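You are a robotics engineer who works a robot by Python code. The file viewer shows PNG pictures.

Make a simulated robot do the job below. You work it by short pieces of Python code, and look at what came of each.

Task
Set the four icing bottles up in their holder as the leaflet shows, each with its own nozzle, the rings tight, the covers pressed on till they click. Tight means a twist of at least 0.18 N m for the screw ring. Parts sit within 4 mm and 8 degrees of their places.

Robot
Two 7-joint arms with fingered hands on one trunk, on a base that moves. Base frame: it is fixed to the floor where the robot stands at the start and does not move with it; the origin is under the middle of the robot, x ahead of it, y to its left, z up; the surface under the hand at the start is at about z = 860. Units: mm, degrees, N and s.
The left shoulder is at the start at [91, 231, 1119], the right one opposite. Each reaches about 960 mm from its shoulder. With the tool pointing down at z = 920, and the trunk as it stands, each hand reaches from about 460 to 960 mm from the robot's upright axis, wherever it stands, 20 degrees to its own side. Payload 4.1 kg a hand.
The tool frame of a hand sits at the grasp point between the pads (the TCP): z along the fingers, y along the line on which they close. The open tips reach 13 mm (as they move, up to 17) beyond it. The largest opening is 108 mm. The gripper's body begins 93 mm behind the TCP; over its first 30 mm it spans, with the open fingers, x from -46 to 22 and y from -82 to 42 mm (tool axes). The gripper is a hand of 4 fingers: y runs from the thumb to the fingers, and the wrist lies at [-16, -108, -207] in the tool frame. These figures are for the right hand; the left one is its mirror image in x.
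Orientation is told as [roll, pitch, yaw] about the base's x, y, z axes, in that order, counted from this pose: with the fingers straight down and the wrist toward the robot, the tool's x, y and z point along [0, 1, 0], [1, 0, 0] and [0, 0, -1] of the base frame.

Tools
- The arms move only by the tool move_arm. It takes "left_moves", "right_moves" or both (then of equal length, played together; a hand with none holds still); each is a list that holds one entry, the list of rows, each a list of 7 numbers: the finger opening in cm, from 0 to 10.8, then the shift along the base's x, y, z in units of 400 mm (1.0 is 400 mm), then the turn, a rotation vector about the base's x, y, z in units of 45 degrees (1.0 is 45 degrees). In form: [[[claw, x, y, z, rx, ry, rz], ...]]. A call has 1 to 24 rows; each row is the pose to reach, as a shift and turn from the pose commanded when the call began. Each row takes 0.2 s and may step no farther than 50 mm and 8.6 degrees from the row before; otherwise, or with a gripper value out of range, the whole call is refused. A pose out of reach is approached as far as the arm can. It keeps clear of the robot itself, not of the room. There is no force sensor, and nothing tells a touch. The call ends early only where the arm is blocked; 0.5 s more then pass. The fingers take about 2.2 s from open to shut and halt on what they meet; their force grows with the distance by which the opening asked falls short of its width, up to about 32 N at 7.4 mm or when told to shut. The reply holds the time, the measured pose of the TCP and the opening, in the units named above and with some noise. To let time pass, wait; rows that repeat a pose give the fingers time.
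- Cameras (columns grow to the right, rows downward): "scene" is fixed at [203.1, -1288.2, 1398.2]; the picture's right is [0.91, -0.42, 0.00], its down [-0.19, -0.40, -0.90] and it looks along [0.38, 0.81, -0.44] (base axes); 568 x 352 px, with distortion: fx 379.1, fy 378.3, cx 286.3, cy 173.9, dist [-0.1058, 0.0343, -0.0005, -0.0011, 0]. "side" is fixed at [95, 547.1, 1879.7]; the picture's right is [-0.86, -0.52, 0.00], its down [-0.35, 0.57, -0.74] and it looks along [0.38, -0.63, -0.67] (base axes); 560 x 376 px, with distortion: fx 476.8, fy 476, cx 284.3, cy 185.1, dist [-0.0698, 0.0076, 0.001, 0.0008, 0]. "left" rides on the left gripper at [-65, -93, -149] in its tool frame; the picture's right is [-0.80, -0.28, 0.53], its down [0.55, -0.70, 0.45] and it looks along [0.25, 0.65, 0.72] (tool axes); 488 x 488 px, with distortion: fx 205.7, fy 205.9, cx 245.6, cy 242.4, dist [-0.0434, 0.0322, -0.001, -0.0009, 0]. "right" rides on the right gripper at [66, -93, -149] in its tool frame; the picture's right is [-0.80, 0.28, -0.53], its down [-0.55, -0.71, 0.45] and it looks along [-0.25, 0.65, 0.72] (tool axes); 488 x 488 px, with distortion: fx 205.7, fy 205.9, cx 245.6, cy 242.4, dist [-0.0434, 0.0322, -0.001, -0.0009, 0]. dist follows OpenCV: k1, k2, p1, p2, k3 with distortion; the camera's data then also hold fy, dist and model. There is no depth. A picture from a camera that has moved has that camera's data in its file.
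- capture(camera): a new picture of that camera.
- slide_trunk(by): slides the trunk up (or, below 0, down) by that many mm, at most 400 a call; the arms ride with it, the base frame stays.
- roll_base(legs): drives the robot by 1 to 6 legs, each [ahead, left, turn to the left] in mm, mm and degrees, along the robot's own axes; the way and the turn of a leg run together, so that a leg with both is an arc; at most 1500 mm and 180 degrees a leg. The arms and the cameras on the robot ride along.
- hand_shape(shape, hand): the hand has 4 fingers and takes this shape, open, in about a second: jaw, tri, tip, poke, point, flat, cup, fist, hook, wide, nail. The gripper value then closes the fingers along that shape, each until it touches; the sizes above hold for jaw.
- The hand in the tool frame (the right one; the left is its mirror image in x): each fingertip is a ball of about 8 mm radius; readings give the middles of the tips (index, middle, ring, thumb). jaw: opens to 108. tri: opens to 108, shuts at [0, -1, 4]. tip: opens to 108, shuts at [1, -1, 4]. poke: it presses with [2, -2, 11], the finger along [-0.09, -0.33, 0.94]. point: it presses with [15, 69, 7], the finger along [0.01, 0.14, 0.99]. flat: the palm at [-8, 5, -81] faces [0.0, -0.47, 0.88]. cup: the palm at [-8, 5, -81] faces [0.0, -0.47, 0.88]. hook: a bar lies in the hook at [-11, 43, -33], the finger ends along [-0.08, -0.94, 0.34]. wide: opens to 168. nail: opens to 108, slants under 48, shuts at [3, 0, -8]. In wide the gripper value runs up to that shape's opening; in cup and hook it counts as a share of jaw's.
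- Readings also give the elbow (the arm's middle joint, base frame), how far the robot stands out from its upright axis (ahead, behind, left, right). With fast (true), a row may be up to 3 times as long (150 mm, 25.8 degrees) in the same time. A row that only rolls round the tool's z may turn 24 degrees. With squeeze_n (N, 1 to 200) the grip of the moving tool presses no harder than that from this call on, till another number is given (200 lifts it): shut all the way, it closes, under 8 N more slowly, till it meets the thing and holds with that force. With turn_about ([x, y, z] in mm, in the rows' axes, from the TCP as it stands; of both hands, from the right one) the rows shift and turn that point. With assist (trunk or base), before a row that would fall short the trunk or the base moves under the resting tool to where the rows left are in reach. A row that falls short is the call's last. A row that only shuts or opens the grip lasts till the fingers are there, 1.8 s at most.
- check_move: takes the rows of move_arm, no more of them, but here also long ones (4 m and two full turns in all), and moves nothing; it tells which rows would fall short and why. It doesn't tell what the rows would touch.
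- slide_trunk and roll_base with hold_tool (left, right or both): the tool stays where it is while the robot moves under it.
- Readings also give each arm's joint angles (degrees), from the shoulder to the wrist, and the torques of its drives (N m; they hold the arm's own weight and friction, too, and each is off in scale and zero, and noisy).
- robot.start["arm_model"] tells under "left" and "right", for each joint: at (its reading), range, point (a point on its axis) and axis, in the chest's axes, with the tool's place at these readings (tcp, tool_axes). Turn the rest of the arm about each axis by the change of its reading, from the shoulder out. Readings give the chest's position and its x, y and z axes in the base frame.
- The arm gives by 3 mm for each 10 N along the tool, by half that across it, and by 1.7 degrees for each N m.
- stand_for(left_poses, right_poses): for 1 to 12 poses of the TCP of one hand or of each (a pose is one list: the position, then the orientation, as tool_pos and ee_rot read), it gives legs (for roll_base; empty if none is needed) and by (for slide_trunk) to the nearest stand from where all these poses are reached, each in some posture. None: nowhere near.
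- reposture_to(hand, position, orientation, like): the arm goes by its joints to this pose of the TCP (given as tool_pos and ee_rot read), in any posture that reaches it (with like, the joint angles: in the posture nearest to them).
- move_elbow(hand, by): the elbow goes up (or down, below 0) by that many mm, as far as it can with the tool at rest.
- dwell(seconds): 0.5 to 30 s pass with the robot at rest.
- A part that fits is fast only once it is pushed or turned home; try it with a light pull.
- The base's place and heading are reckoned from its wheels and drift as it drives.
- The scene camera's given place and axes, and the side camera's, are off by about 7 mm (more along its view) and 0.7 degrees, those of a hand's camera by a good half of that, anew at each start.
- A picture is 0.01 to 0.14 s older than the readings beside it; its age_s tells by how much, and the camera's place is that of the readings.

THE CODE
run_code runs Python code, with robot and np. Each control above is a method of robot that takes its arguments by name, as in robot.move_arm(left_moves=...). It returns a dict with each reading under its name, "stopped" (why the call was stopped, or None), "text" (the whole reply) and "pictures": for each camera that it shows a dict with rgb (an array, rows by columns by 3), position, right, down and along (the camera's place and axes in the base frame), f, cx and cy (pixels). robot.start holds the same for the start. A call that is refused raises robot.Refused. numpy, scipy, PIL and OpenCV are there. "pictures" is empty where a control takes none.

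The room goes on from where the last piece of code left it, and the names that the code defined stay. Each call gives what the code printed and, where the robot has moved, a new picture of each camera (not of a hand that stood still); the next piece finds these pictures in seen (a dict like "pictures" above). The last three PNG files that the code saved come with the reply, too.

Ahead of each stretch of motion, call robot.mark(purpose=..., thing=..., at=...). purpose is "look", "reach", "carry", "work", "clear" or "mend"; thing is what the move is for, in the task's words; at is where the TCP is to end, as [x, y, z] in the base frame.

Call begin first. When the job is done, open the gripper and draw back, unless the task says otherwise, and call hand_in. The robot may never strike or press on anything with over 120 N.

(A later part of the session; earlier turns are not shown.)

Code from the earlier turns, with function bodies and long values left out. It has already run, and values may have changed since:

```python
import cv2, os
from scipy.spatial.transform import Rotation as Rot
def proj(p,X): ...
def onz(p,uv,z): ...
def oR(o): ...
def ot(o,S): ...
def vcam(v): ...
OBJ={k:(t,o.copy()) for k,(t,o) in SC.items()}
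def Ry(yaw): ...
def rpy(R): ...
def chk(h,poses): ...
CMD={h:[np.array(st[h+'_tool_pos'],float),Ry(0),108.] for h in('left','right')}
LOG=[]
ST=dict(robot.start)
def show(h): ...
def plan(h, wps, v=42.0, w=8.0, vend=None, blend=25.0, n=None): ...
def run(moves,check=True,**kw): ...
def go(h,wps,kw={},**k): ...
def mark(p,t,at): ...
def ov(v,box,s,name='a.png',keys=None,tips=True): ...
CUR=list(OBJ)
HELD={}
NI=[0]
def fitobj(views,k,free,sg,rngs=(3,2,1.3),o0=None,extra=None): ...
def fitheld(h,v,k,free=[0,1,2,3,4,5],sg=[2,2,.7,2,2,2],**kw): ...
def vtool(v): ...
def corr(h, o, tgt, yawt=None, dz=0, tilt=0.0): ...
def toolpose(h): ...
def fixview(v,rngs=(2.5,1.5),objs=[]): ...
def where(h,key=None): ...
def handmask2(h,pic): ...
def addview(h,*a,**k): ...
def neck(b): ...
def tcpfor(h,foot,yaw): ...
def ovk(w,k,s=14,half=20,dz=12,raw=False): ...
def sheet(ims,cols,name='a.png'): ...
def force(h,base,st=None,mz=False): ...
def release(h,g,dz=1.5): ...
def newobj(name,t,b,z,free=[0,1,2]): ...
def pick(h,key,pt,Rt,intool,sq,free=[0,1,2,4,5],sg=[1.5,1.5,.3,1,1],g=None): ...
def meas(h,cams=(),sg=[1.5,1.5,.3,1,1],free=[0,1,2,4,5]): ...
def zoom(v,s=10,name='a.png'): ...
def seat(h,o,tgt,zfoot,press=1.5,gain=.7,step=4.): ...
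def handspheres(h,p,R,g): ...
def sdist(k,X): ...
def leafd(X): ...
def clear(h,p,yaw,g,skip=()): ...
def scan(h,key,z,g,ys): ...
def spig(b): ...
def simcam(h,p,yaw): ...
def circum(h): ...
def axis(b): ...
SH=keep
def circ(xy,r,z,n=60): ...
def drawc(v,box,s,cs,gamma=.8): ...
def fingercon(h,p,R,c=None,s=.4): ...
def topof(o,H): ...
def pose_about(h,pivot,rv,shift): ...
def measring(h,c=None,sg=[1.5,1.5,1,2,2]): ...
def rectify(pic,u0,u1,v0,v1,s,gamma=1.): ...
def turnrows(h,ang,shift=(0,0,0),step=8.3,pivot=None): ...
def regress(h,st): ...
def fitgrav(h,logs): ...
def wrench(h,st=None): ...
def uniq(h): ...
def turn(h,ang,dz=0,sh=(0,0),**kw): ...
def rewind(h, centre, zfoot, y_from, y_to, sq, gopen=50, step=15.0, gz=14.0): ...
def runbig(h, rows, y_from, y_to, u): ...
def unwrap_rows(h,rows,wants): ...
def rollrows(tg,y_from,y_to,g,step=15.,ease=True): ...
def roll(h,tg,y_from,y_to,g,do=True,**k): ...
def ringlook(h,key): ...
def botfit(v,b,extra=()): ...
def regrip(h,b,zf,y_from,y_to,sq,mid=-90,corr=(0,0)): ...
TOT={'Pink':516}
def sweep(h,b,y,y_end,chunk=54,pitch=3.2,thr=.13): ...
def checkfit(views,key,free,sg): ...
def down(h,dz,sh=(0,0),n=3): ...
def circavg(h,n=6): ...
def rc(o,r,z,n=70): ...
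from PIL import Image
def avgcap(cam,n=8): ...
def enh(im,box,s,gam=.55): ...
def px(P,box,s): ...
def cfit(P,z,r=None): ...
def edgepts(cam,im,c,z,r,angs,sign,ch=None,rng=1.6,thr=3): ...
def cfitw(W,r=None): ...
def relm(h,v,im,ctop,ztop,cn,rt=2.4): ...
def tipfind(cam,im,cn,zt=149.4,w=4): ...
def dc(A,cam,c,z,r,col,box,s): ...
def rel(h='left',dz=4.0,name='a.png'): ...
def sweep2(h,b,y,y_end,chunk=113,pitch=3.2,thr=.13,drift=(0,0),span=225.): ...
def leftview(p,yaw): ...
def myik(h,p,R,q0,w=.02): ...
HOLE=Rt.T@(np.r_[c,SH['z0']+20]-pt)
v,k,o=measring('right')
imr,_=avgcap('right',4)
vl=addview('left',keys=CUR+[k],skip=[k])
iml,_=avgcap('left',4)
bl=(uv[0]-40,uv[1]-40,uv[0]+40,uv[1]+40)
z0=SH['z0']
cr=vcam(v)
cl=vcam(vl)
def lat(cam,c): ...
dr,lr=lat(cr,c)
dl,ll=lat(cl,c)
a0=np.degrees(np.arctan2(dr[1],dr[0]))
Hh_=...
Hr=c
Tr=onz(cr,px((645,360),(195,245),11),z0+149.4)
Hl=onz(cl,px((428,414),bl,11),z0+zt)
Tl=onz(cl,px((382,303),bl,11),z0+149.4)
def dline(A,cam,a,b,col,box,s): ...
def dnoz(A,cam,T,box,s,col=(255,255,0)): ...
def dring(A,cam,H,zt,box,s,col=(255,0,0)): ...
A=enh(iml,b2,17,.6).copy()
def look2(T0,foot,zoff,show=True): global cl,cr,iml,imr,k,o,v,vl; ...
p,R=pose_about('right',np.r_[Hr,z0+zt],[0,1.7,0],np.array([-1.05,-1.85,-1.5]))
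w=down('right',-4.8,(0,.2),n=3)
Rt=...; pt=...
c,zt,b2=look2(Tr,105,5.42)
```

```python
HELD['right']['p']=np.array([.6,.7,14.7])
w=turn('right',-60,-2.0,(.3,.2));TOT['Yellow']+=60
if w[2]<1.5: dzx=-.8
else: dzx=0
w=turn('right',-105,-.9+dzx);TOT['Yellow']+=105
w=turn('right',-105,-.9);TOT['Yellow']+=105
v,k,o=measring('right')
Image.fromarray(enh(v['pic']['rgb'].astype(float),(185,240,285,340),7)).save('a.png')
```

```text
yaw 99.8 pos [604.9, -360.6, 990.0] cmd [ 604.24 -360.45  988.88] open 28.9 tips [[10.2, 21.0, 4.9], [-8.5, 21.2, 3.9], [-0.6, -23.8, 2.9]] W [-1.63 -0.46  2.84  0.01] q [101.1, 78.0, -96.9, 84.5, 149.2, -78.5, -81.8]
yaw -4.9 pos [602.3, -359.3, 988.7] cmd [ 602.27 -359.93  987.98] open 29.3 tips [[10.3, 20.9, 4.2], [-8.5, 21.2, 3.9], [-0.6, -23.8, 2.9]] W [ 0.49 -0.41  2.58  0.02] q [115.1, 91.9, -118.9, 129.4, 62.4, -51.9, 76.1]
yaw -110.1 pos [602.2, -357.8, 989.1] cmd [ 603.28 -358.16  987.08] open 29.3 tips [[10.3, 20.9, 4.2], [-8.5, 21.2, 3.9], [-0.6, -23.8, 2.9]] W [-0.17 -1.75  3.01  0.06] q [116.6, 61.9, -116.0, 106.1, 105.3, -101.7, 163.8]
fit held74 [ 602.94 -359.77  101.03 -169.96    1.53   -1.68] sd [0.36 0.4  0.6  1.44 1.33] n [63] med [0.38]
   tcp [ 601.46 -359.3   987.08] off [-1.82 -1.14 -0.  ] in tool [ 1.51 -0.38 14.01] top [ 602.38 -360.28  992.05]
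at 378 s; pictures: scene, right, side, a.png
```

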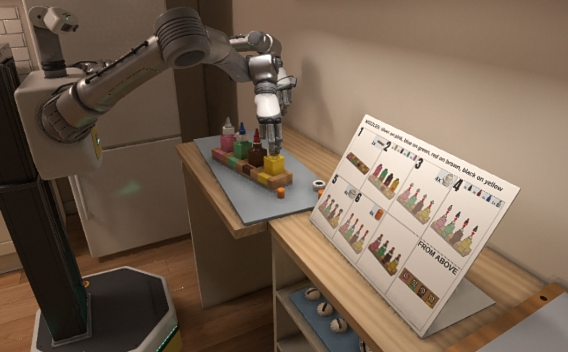

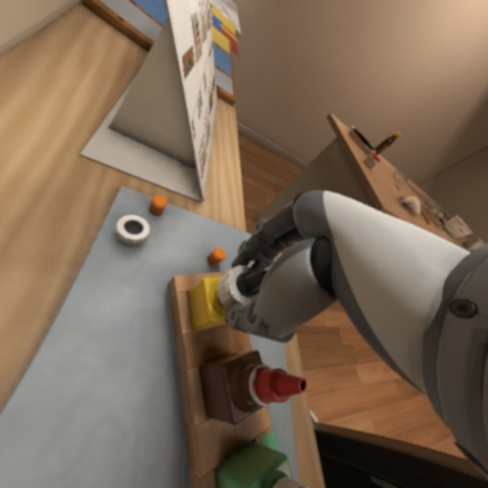

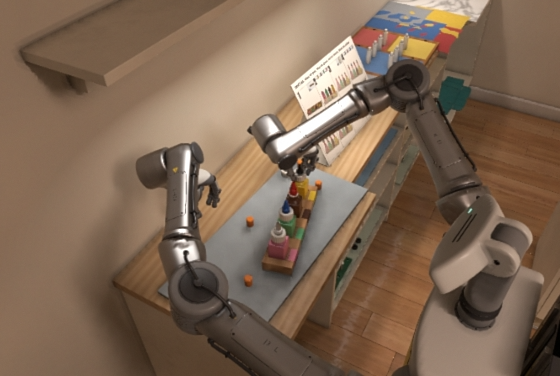

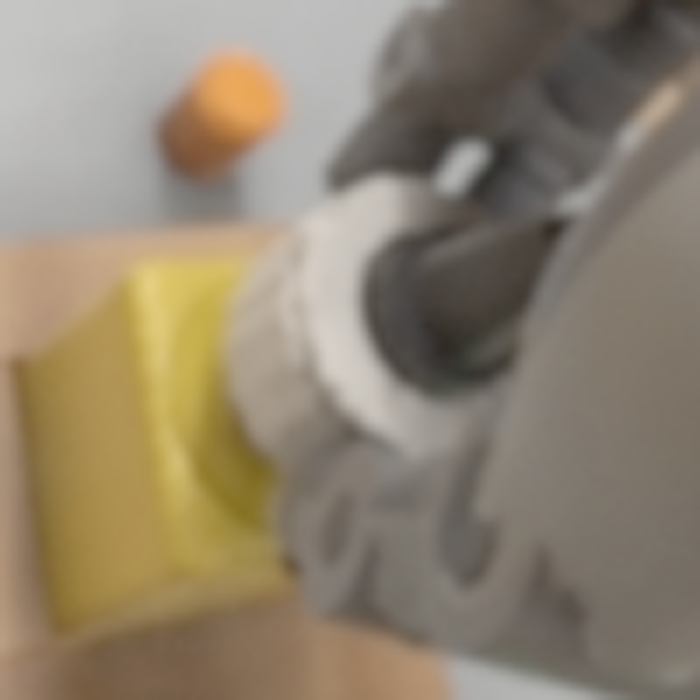

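```python
mark('work','screw ring (yellow bottle)',[603,-359,986])
zf=104.5-3*TOT['Yellow']/360
v=regrip('right','Yellow',zf,-110,190,16,mid=40);print(OBJ['RingY'][1],zf)
y,w=sweep2('right','Yellow',190,-110,chunk=150,thr=.16)
v,k,o=measring('right')
```

```text
fit RingY [ 602.75 -361.22  103.47    0.      0.      0.  ] sd [0.49 0.26 0.86] n [98] med [0.52]
tcp [ 604.66 -359.09  989.53] ring in tool [ 1.8   2.27 14.01]
[-0.34 -0.24 -0.93 -0.01  0.    0.01] (array([ 2.27, -0.2 ]), np.float64(24.67903860038759))
[ 602.75 -361.22  103.47    0.      0.      0.  ] 102.25
yaw 40.1 pos [605.0, -360.3, 987.0] cmd [ 603.35 -360.95  987.25] open 30.1 tips [[10.1, 22.7, 3.5], [-10.2, 21.1, 3.9], [-0.7, -24.7, 3.3]] W [-0.96 -0.62 -0.62 -0.02] q [122.8, 89.8, -124.6, 115.5, 114.0, -35.7, -5.4]
yaw -109.8 pos [602.5, -357.8, 986.8] cmd [ 601.44 -359.85  985.91] open 30.1 tips [[10.1, 22.7, 3.5], [-9.3, 20.9, 3.4], [-0.7, -24.7, 3.3]] W [-0.37 -1.68  0.62  0.04] q [121.1, 60.5, -122.8, 106.2, 107.9, -96.3, 161.9]
total 570 yaw -110
fit held75 [ 604.   -360.34   99.62   60.13   -0.31   -1.07] sd [0.32 0.36 0.6  1.24 1.06] n [75] med [0.19]
   tcp [ 601.12 -359.44  985.12] off [-0.33  0.41 -0.8 ] in tool [ 3.07 -0.15 13.45] top [ 603.65 -360.24  990.65]
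at 395 s; pictures: scene, side
```

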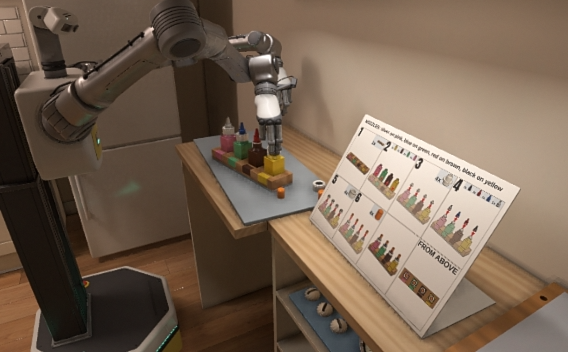

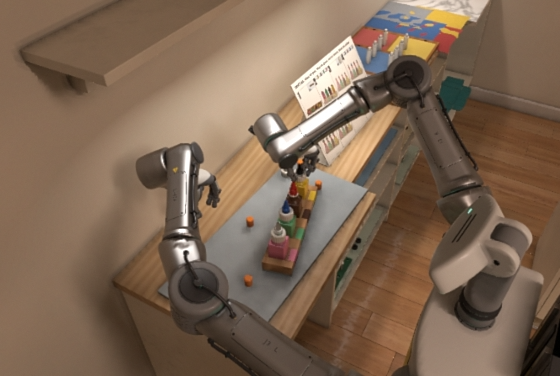

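```python
OBJ['Yellow'][1][:2]=[603.2,-359.7]
zf=104.4-3*TOT['Yellow']/360
v=regrip('right','Yellow',zf,-110,190,16,mid=40,corr=(-.5,0));print(OBJ['RingY'][1],zf)
y,w=sweep2('right','Yellow',190,-110,chunk=150,thr=.16)
v,k,o=measring('right')
if w[5]<.16:
    zf=104.4-3*TOT['Yellow']/360
    v=regrip('right','Yellow',zf,-110,190,20,mid=40,corr=(-.5,0));print(OBJ['RingY'][1],zf)
    y,w=sweep2('right','Yellow',190,25,chunk=165,thr=.15)
    if w[5]<.15: y,w=sweep2('right','Yellow',y,-110,chunk=27,pitch=2.5,thr=.15)
    v,k,o=measring('right')
```

```text
fit RingY [ 602.71 -362.17  101.35    0.      0.      0.  ] sd [0.48 0.25 0.83] n [103] med [0.5]
tcp [ 603.27 -358.87  987.35] ring in tool [ 3.23  1.17 13.94]
[ 0.02 -0.19 -0.71  0.01 -0.    0.02] (array([1.7 , 1.03]), np.float64(23.764583688300718))
[ 602.71 -362.17  101.35    0.      0.      0.  ] 99.65
yaw 39.8 pos [602.5, -362.2, 985.3] cmd [ 602.95 -362.29  984.65] open 28.9 tips [[10.2, 23.8, 5.7], [-9.9, 21.5, 4.3], [-0.8, -22.6, 2.6]] W [ 0.29  0.65 -1.27 -0.04] q [122.8, 89.9, -125.1, 115.4, 114.6, -35.2, -5.9]
yaw -110.1 pos [601.7, -358.3, 982.4] cmd [ 602.18 -360.53  983.31] open 28.2 tips [[9.7, 22.2, 4.5], [-9.9, 21.5, 4.3], [-1.6, -23.5, 3.6]] W [ 0.84 -0.45  0.35 -0.01] q [118.5, 62.0, -119.1, 106.5, 106.6, -98.4, 163.1]
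total 870 yaw -110
fit held76 [ 602.17 -359.79   96.02   59.67    0.38   -0.92] sd [0.36 0.39 0.62 1.51 1.32] n [60] med [0.41]
   tcp [ 600.47 -358.67  982.68] off [-1.71  1.86 -0.64] in tool [ 2.01  0.55 14.61] top [ 601.86 -359.91  987.05]
fit RingY [ 603.03 -361.23  100.24    0.      0.      0.  ] sd [0.49 0.24 0.83] n [99] med [0.43]
tcp [ 602.36 -359.96  985.02] ring in tool [ 1.46 -0.43 12.74]
[-0.95 -0.65 -0.24  0.01  0.   -0.  ] (array([-1.57,  0.49]), np.float64(23.79212245111715))
[ 603.03 -361.23  100.24    0.      0.      0.  ] 97.15
yaw 25.1 pos [602.6, -357.4, 983.3] cmd [ 602.98 -357.95  982.01] open 28.2 tips [[9.2, 21.1, 3.7], [-9.2, 21.8, 4.1], [-1.4, -23.8, 2.9]] W [ 0.03 -1.7   1.29  0.02] q [120.0, 92.0, -123.8, 122.4, 89.0, -35.5, 28.1]
total 1035 yaw 25
yaw -2.1 pos [604.0, -358.1, 981.4] cmd [ 603.31 -357.77  981.83] open 27.9 tips [[10.4, 20.2, 4.5], [-9.2, 21.8, 4.1], [-1.4, -23.8, 2.9]] W [-0.28 -1.13  0.35  0.04] q [115.2, 91.2, -119.6, 128.2, 65.0, -49.7, 71.9]
yaw -28.9 pos [603.8, -357.8, 981.0] cmd [ 603.7  -357.75  981.64] open 28.4 tips [[10.4, 20.2, 4.5], [-9.2, 21.8, 4.1], [-1.4, -23.5, 3.0]] W [-0.37 -1.81  3.15  0.15] q [115.9, 84.9, -119.3, 129.5, 63.3, -67.6, 101.9]
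total 1089 yaw -29
fit held77 [ 602.73 -358.83   95.82  140.99   -0.77    2.03] sd [0.39 0.42 0.67 1.3  1.2 ] n [65] med [0.45]
   tcp [ 603.18 -358.52  982.9 ] off [-0.51 -0.77  1.26] in tool [-0.52 -0.14 15.05] top [ 603.4  -358.58  986.84]
at 428 s; pictures: scene, right, side
```

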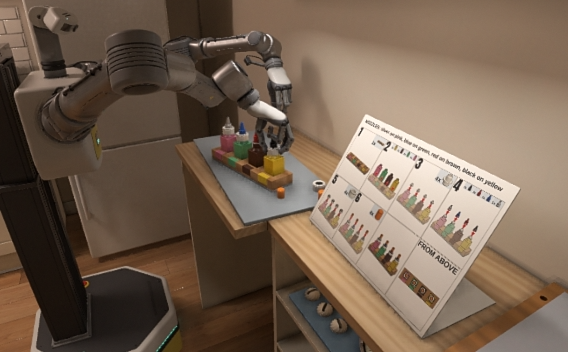

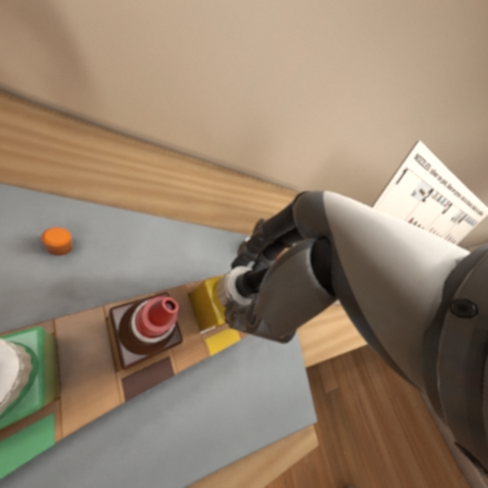

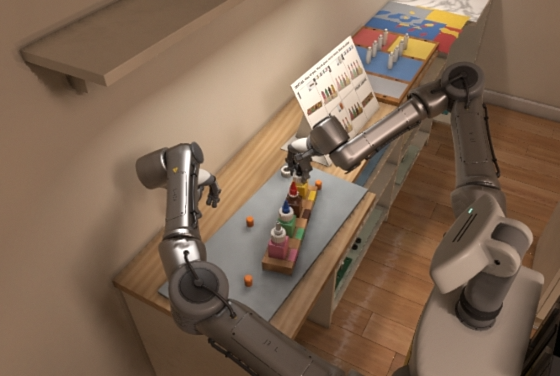

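```python
w=turn('right',-16,0);TOT['Yellow']+=16
if w[5]<.3: w=turn('right',-10,0);TOT['Yellow']+=10
v,k,o=measring('right');vl=addview('left',keys=CUR+[k],skip=[k]);fixview(vl)
for key in ('hold','Yellow'):
    o0=OBJ[key][1].copy();checkfit([v,vl],key,[0,1,3],[2,2,5]);OBJ[key][1][:]=o0
scan('right','ringC',14.8,46,range(-60,130,15))
```

```text
yaw -45.1 pos [603.2, -358.7, 981.6] cmd [ 603.79 -357.87  981.64] open 28.4 tips [[9.9, 20.9, 3.4], [-9.2, 21.8, 4.1], [-1.6, -23.8, 3.5]] W [-0.08 -2.77  3.01  0.26] q [116.1, 79.9, -118.1, 128.2, 68.1, -77.9, 116.8]
yaw -54.7 pos [603.0, -359.4, 982.3] cmd [ 603.83 -357.96  981.64] open 27.8 tips [[10.5, 20.8, 4.0], [-9.2, 21.8, 4.1], [-1.6, -23.8, 3.5]] W [ 0.66 -2.93  1.93  0.27] q [117.4, 76.8, -118.9, 126.4, 72.9, -81.9, 124.8]
fit held78 [ 603.02 -359.23   94.52  115.41    1.01    0.84] sd [0.4  0.45 0.68 1.49 1.62] n [55] med [0.45]
   tcp [ 602.53 -359.6   982.  ] off [-1.29 -1.65  0.36] in tool [ 0.57 -0.   15.45] top [ 603.3  -359.56  985.55]
fit hold [ 563.12 -249.17    0.    -73.52    0.      0.  ] sd [0.05 0.09 0.03] n [439, 314] med [0.34, 0.18]
   was [ 563.04 -248.84    0.    -73.57    0.      0.  ]
fit Yellow [ 603.11 -359.72    8.    -76.25    0.      0.  ] sd [0.12 0.28 0.36] n [97, 52] med [0.49, 0.4]
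   was [ 603.2  -359.7     8.    -75.88    0.      0.  ]
ringC [(-60, 15.3, 'cov4'), (-45, 24.6, 'hold'), (-30, 14.5, 'NozY'), (-15, -1.2, 'NozY'), (0, 0.6, 'NozY'), (15, 21.4, 'cov4'), (30, 11.1, 'cov4'), (45, 2.1, 'cov4'), (60, -2.6, 'cov4'), (75, 0.2, 'cov4'), (90, 8.4, 'cov4'), (105, -3.7, 'leaf'), (120, -19.9, 'leaf')]
at 430 s; pictures: scene, right, side
```

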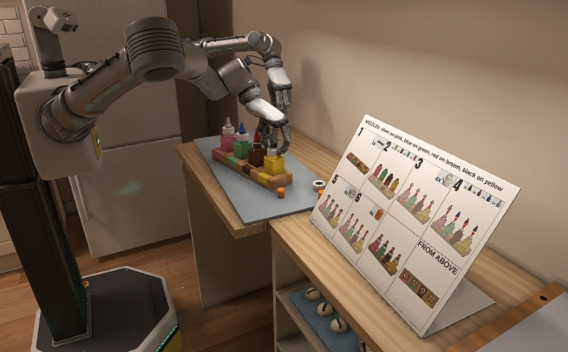

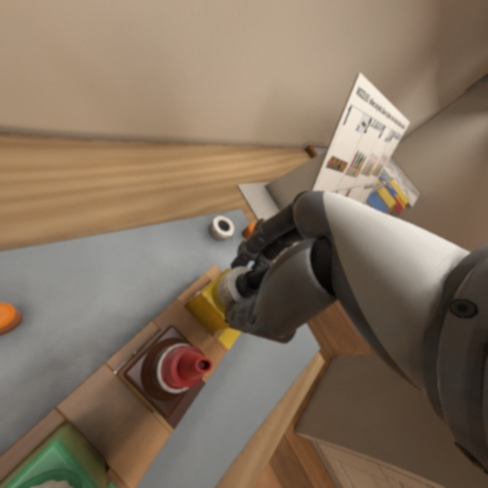

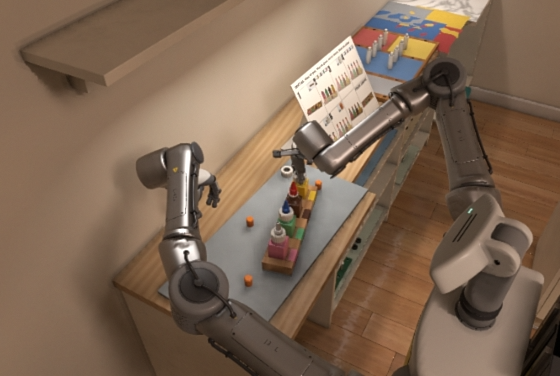

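```python
w=turn('right',-14,0,squeeze_n=27);TOT['Yellow']+=14
v,k,o=measring('right');vl=addview('left',keys=CUR+[k],skip=[k]);fixview(vl)
for key in ('hold','Yellow'):
    o0=OBJ[key][1].copy();checkfit([v,vl],key,[0,1,3],[2,2,5]);OBJ[key][1][:]=o0
print(ST['right_joint torques'])
for l in LOG[-6:]: print(l.get('right_ee_rot'),l.get('right_joint torques'))
```

```text
yaw -68.0 pos [603.2, -359.3, 982.3] cmd [ 603.76 -357.83  981.64] open 25.5 tips [[11.1, 20.6, 3.9], [-8.5, 22.4, 4.1], [-1.5, -23.4, 1.2]] W [-1.07 -1.93  0.32  0.58] q [117.2, 72.9, -117.6, 122.8, 80.5, -87.8, 135.0]
fit held79 [ 602.69 -357.87   94.27  101.96    2.44    0.3 ] sd [0.35 0.44 0.62 1.33 1.28] n [60] med [0.5]
   tcp [ 602.38 -357.93  981.8 ] off [-1.38 -0.1   0.16] in tool [ 0.34  0.14 15.49] top [ 602.79 -358.68  985.29]
fit hold [ 563.12 -248.84    0.    -73.46    0.      0.  ] sd [0.05 0.08 0.03] n [364, 325] med [0.21, 0.17]
   was [ 563.04 -248.84    0.    -73.57    0.      0.  ]
fit Yellow [ 603.07 -358.3     8.    -76.81    0.      0.  ] sd [0.15 0.32 0.39] n [72, 51] med [0.37, 0.29]
   was [ 603.2  -359.7     8.    -75.88    0.      0.  ]
[19.49, -0.22, 8.9, -3.7, -1.25, -0.05, 0.48]
[0.1, 0.1, 25.1] [14.79, -3.85, 9.86, -2.74, -0.63, 1.07, 0.05]
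[0.2, -0.2, -2.1] [16.14, -2.51, 9.86, -2.75, -1.1, 0.73, 0.05]
[0.3, 0.1, -28.9] [15.06, -2.31, 8.67, -2.05, -0.92, 0.44, 0.12]
[0.0, -0.3, -45.1] [16.93, -1.75, 8.57, -2.24, -0.83, 0.49, 0.2]
[0.1, -0.1, -54.7] [17.09, -1.43, 8.93, -2.17, -0.87, 0.32, 0.18]
[0.0, 0.2, -68.0] [19.49, -0.22, 8.9, -3.7, -1.25, -0.05, 0.48]
at 431 s; pictures: scene, right, side
```

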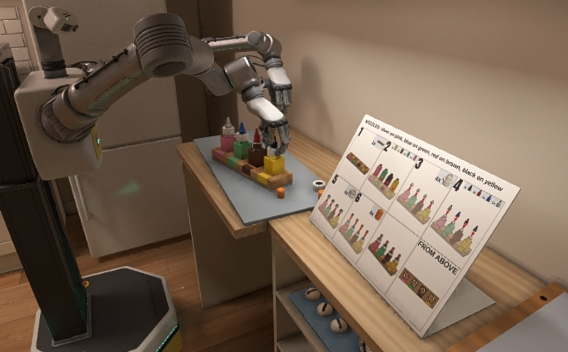

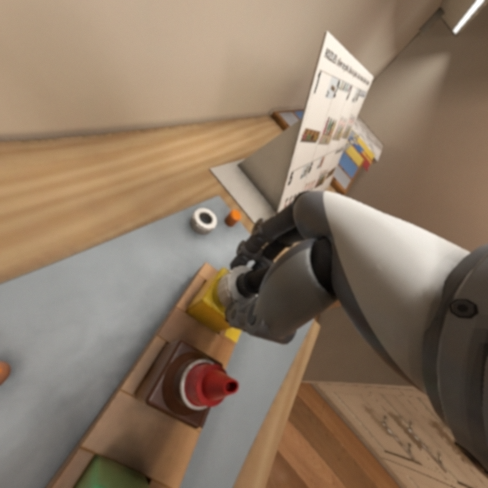

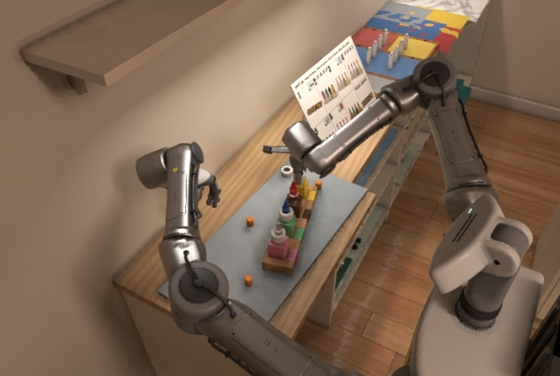

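```python
scan('right','ringC',14.8,46,range(8,35,4))
mark('clear','screw ring (yellow bottle)',[603,-359,1055])
c0,R0,g=CMD['right']
run({'right':[(c0,R0,47)]},check=False)
OBJ['RingY']=('ring',np.array([603,-359,95.,0,0,0]));CUR.append('RingY')
mark('reach','screw ring (brown bottle)',[702,-451,887])
tg=np.array([702,-451,z0+14.8+24])
go('right',[(c0+[0,0,74],-55,47),(np.array([675,-425,1040]),-10,46),(np.array([702,-451,975]),14,46),(tg,18,46)])
vr,ptr,Rtr=where('right','ringC');o=fitobj([vr],'ringC',[0,1],[1,1]);print(Rtr.T@(ot(o,SH)-ptr))
ov(vr,(120,180,360,420),4,'a.png')
```

```text
ringC [(8, 12.4, 'NozY'), (12, 19.5, 'NozY'), (16, 20.7, 'cov4'), (20, 17.9, 'cov4'), (24, 15.2, 'cov4'), (28, 12.5, 'cov4'), (32, 9.8, 'cov4')]
right t 435.7 pos [702.0, -453.3, 911.6] rot [-0.1, 0.0, 17.9] open 46.3 cmd [ 702.   -451.    910.83] [ 0.  0. 18.] 46.0
  tips [[10.3, 31.6, 4.7], [-9.2, 30.8, 4.4], [-26.9, -7.6, -59.6], [-2.9, -31.9, 3.4]] q [99.0, 82.3, -113.0, 96.9, 98.6, -30.1, 14.1] tq [20.98, 3.26, 9.66, -3.06, -0.91, 0.89, 0.02]
ringC in tool [ 1.12 -0.22 39.13] tcp [ 702.69 -451.95  911.16] cmd [ 702.   -451.    910.83]
fit ringC [ 701.74 -451.18    0.      0.      0.      0.  ] sd [0.18 0.15] n [108] med [0.37]
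[ 1.05 -0.51 39.13]
at 436 s; pictures: scene, right, side, a.png
```

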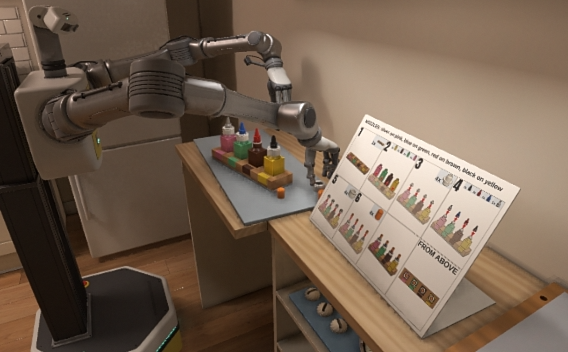

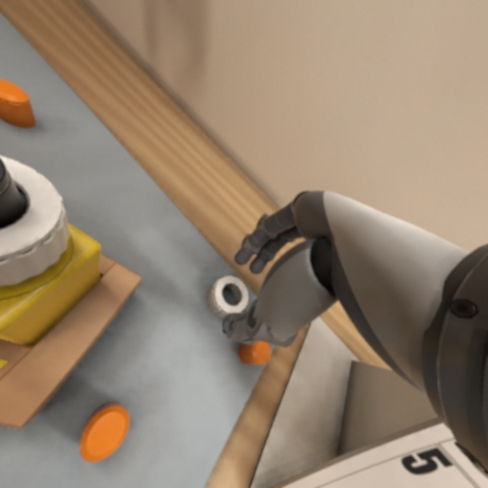

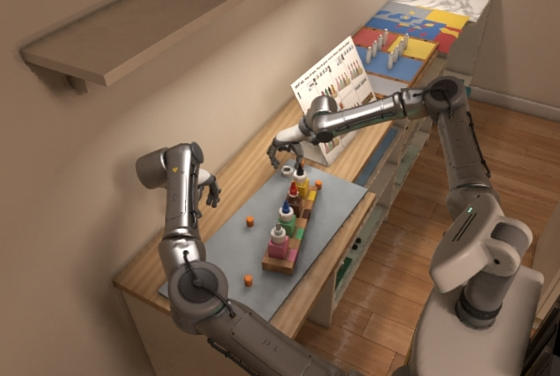

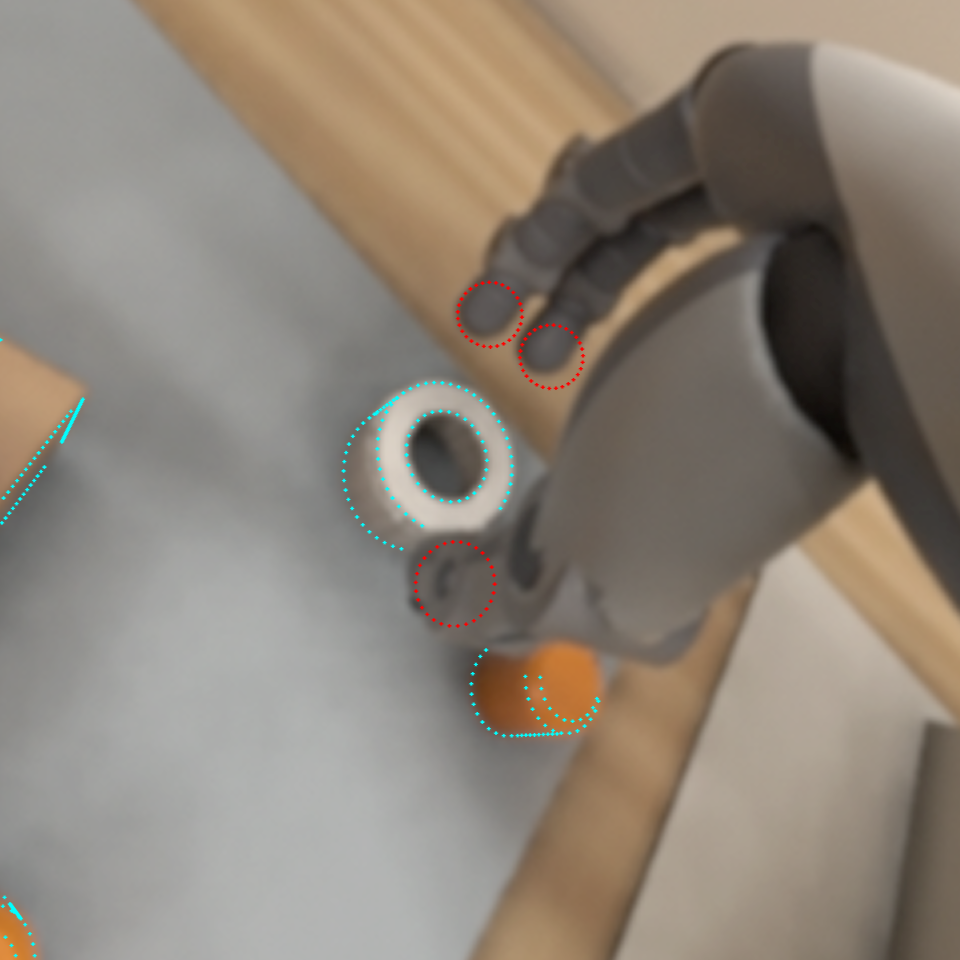

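```python
key='ringC';h='right';o=OBJ[key][1];c0,R0,g0=CMD['right']
d=ot(o,SH)-Rtr@np.array([.7,1.0,14.8])-ptr
run({'right':[(c0+d*[.8,.8,.4],R0,46),(c0+d*[1,1,.82],R0,46),(c0+d,R0,46),(c0+d,R0,0)]},check=False,squeeze_n=16);show('right')
CUR.remove(key)
v=addview(h);fixview(v);p,R=vtool(v)
NI[0]+=1;k='held%d'%NI[0];OBJ[k]=(OBJ[key][0],o.copy());v['keys'].append(k);v['skip'].add(k)
oo=fitheld(h,v,k,free=[0,1,2,4,5],sg=[1.5,1.5,.3,1,1])
HELD[h]=dict(t='ring',name=key,p=R.T@(ot(oo,SH)-p),R=R.T@oR(oo));print('tcp',p,'in tool',HELD[h]['p'],'moved',oo[:2]-o[:2],circum(h),wrench(h)[0])
imp,_=avgcap('right',4);cam=vcam(v);c=oo[:2].copy()
for _ in range(3): Hh_=cfitw(edgepts(cam,imp,c,z0+20,10.8,np.arange(0,360,6),1,thr=6));c=Hh_[0][:2]
HOLE=R.T@(np.r_[c,z0+20]-p);print(Hh_,'hole in tool',HOLE)
zoom(v,8,'b.png')
vl=addview('left');fixview(vl);checkfit([vl],'NozB',[0,1],[1,.7]);print(OBJ['NozB'],axis('Brown'))
for yy in (180,):
    P=[(np.array([702,-451,980]),Ry(25),30),(np.array([640,-380,1055]),Ry(100),30),(np.array([580,-284,1055]),Ry(yy),30),(np.array([580,-284,990]),Ry(yy),30)]+[(np.array([580,-284,985]),Ry(a),30) for a in np.arange(yy-20,-125,-15)]
    print(yy,np.arange(yy-20,-125,-15));print(chk('right',P)['text'])
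```

```text
right t 437.7 pos [700.3, -452.8, 887.4] rot [-0.1, 0.0, 17.9] open 31.5 cmd [ 700.37 -451.18  886.51] [ 0.  0. 18.] 0
  tips [[9.1, 23.2, 3.9], [-10.4, 23.4, 4.5], [-27.4, -8.2, -62.0], [-1.0, -23.1, 2.5]] q [96.6, 81.9, -113.8, 97.7, 95.3, -27.1, 16.7] tq [20.05, 3.54, 9.69, -3.17, -0.86, 0.98, 0.0]
fit held80 [ 701.81 -451.45   -0.03    0.      0.4     0.82] sd [0.38 0.27 0.29 0.75 0.75] n [90] med [0.26]
tcp [ 699.39 -451.7   887.14] in tool [-0.48  2.4  15.14] moved [ 0.07 -0.27] (array([-0.88,  1.12]), np.float64(24.225193729176365)) [-0.29 -0.02  0.02  0.    0.    0.02]
(array([ 701.96, -451.52,   10.67]), np.float64(0.10672789763266799), 56) hole in tool [-0.63  2.49 -4.89]
fit NozB [ 579.89 -283.7   109.72    0.      0.      0.  ] sd [0.16 0.33] n [70] med [0.25]
   was [ 579.77 -283.79  109.72    0.      0.      0.  ]
('noz', array([ 579.77, -283.79,  109.72,    0.  ,    0.  ,    0.  ])) [ 579.5  -284.15  872.03]
180 [ 160  145  130  115  100   85   70   55   40   25   10   -5  -20  -35  -50  -65  -80  -95 -110]
every row is in reach
right fingertips at the last pose, as now bent (base frame): [[580.0, -309.0, 981.0], [562.0, -303.0, 981.0], [557.0, -267.0, 1047.0], [587.0, -262.0, 982.0]]
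at 438 s; pictures: scene, right, side, b.png
```

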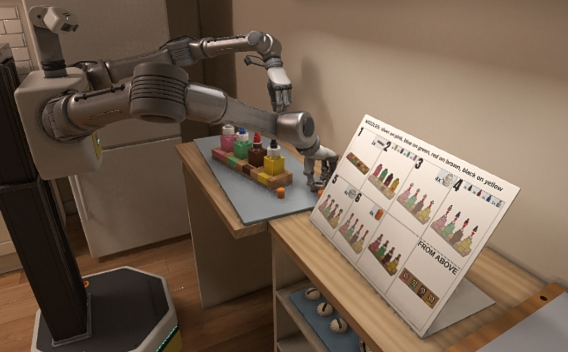

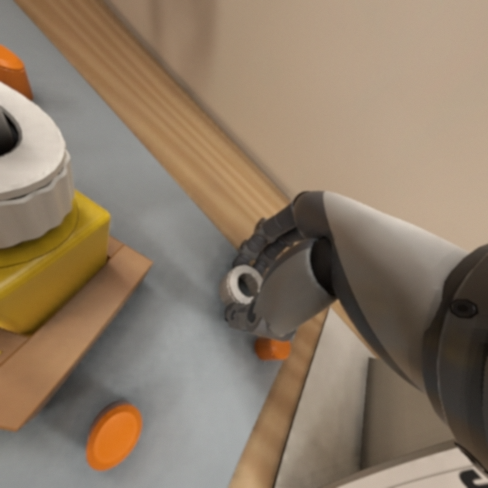

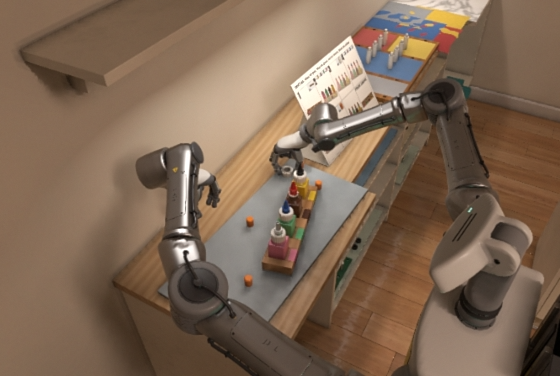

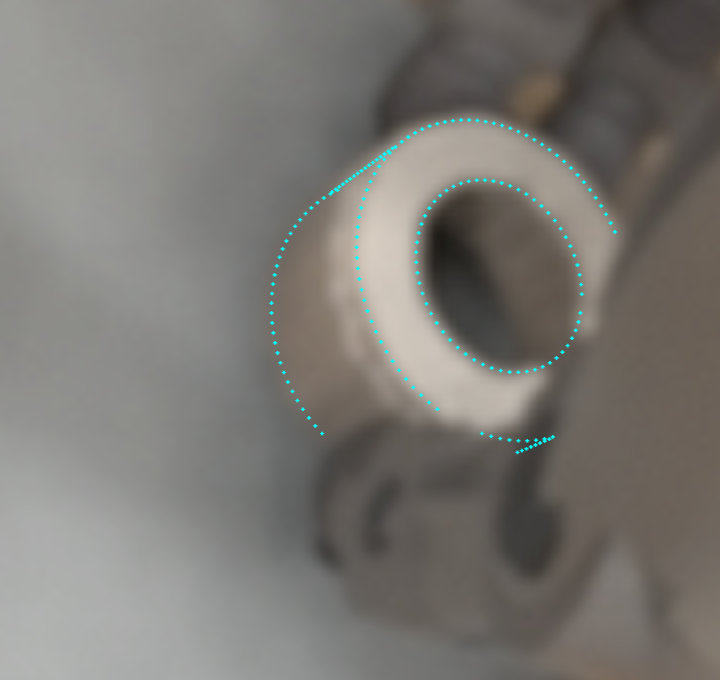

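```python
Rg=Rot.from_rotvec([.5,.9,0],degrees=True).as_matrix()@Ry(180)
tg=np.array([579.8,-283.8,z0+135.2])-Rg@HOLE-np.array([-.3,.8,0]);print(tg)
c0=CMD['right'][0]
rows=plan('right',[(c0+[0,0,70],24,0),(np.array([680,-420,1052]),70,0),(np.r_[tg[:2],1054],174,0)])
rows+=[(np.r_[tg[:2],z],R_,0) for z,R_ in ((1036,Ry(179)),(1018,Rg),(1006,Rg),(tg[2],Rg))]
print(len(rows));print(np.array([np.r_[p,rpy(R)[2]] for p,R,g in rows]).round(1)[::2])
mark('carry','screw ring (brown bottle)',tg.tolist())
run({'right':rows});show('right')
Tb=np.array([579.8,-283.8,0]);c,zt,b2=look2(Tb,115,4.89)
```

```text
[ 582.51 -285.19 1002.3 ]
27
[[ 700.4 -451.2  909.2   19.9]
 [ 697.4 -446.6  970.4   30.7]
 [ 690.5 -436.  1003.    46.4]
 [ 683.5 -425.4 1035.6   62.1]
 [ 672.7 -409.9 1052.1   77.8]
 [ 658.  -389.6 1052.5   93.5]
 [ 643.3 -369.2 1052.8  109.2]
 [ 628.6 -348.9 1053.1  124.9]
 [ 613.9 -328.5 1053.4  140.6]
 [ 599.1 -308.2 1053.7  156.3]
 [ 585.9 -289.9 1053.9  170.4]
 [ 582.5 -285.2 1054.   174. ]
 [ 582.5 -285.2 1018.  -180. ]
 [ 582.5 -285.2 1002.3 -180. ]]
right t 444.2 pos [582.4, -286.0, 1001.3] rot [-0.7, -1.0, -180.0] open 29.4 cmd [ 582.51 -285.19 1002.3 ] [  -0.5   -0.9 -180. ] 0
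  tips [[8.9, 21.7, 3.9], [-10.0, 22.9, 3.6], [-27.6, -3.5, -71.4], [-1.0, -23.1, 2.5]] q [103.5, 59.0, -92.6, 84.4, 139.2, -112.0, -132.6] tq [24.23, 4.49, 8.89, -2.73, -0.25, -0.34, 0.01]
fit held81 [ 581.49 -284.89  114.49  162.16   -0.92   -2.05] sd [0.39 0.29 0.49 0.92 1.04] n [86] med [0.4]
   tcp [ 582.66 -285.16 1001.45] off [ 0.15  0.03 -0.85] in tool [-0.08  0.95 14.95] top [ 580.81 -284.58 1005.5 ]
zt 134.30523757224785 hole (array([ 580.58, -284.7 ,   10.69]), np.float64(0.09867675415122967), 42) -T0 [ 0.78 -0.9 ] lat r -0.27775984403477244 lat l -1.0272746562229271 [ 0.02 -0.48 -0.18  0.01  0.    0.03]
at 444 s; pictures: scene, right, side, a.png
```

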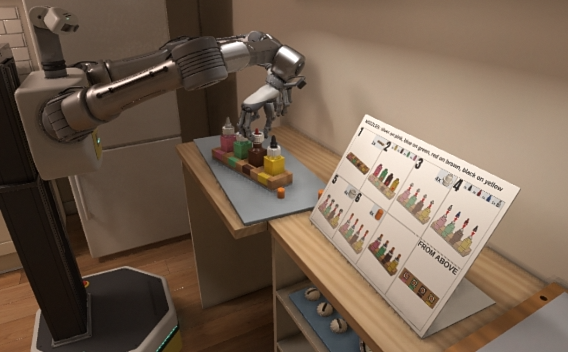

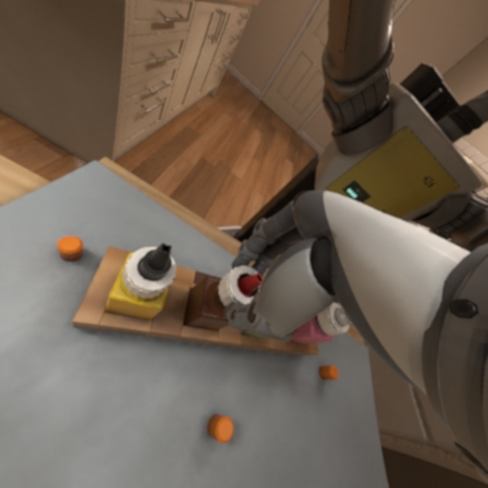

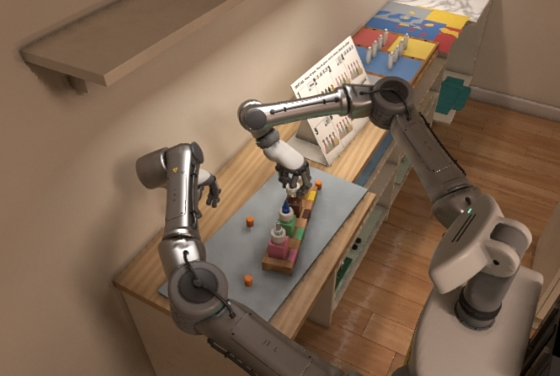

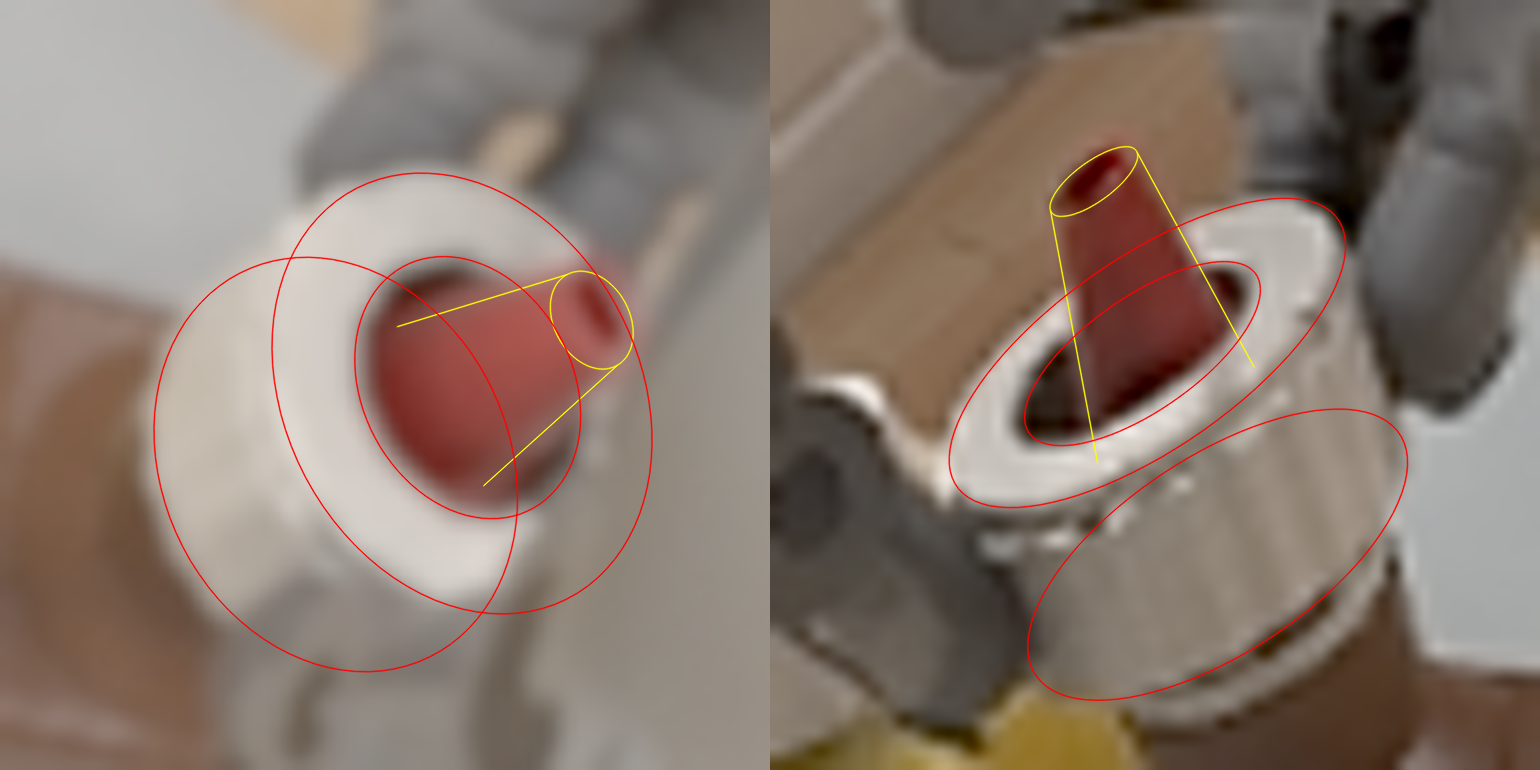

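```python
c0,R0,g=CMD['right'];run({'right':[(c0+[-1.45,.75,-.5],R0,0)]},check=False)
Tb=np.array([579.3,-283.9,0]);c,zt,b2=look2(Tb,114,4.89)
```

```text
fit held82 [ 580.28 -285.91  114.66  162.06   -0.97   -2.65] sd [0.38 0.28 0.48 0.89 1.  ] n [90] med [0.32]
   tcp [ 581.11 -285.87 1001.41] off [ 0.05 -1.43 -0.39] in tool [ 0.3   0.63 14.72] top [ 579.41 -285.59 1005.67]
zt 134.26855715850377 hole (array([ 579.06, -285.43,   10.73]), np.float64(0.1044129979308348), 42) -T0 [-0.24 -1.53] lat r -1.3734785144252126 lat l -0.27102026388187056 [ 0.08 -0.41 -0.67  0.01 -0.01 -0.01]
at 445 s; pictures: scene, side, a.png
```

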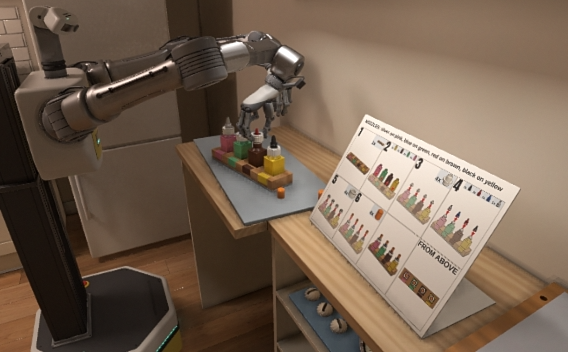

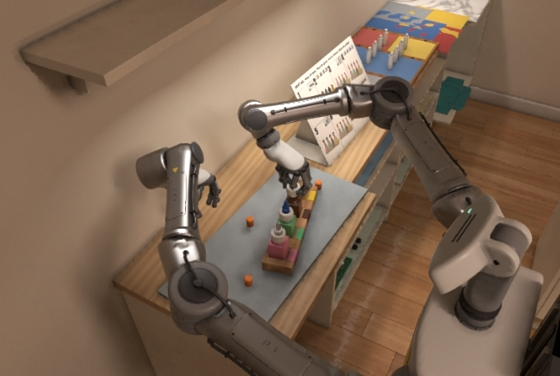

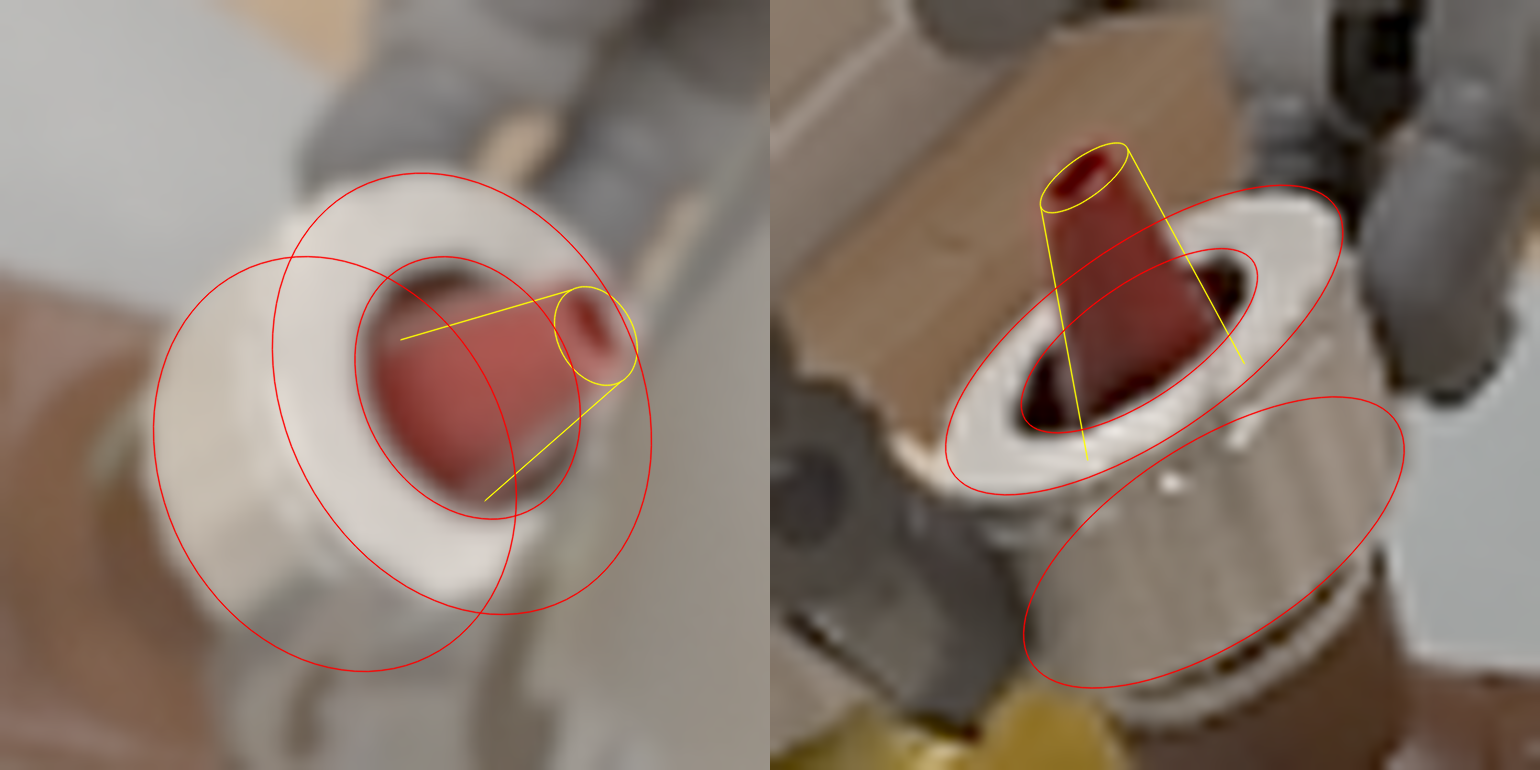

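```python
c0,R0,g=CMD['right'];run({'right':[(c0+[-.15,.85,-1.0],R0,0)]},check=False)
Tb=np.array([579.1,-284.4,0]);c,zt,b2=look2(Tb,113,4.89)
```

```text
fit held83 [ 580.47 -284.88  114.28  162.08   -1.01   -2.8 ] sd [0.38 0.28 0.48 0.89 1.02] n [87] med [0.33]
   tcp [ 581.24 -284.85 1000.96] off [ 0.32 -1.26  0.16] in tool [ 0.29  0.55 14.65] top [ 579.55 -284.54 1005.29]
zt 133.81384268730665 hole (array([ 579.23, -284.44,   10.68]), np.float64(0.11491271509484591), 42) -T0 [ 0.13 -0.04] lat r 0.04478327521079145 lat l -0.138305864991229 [ 0.11 -0.24 -0.02 -0.    0.    0.  ]
at 446 s; pictures: scene, side, a.png
```

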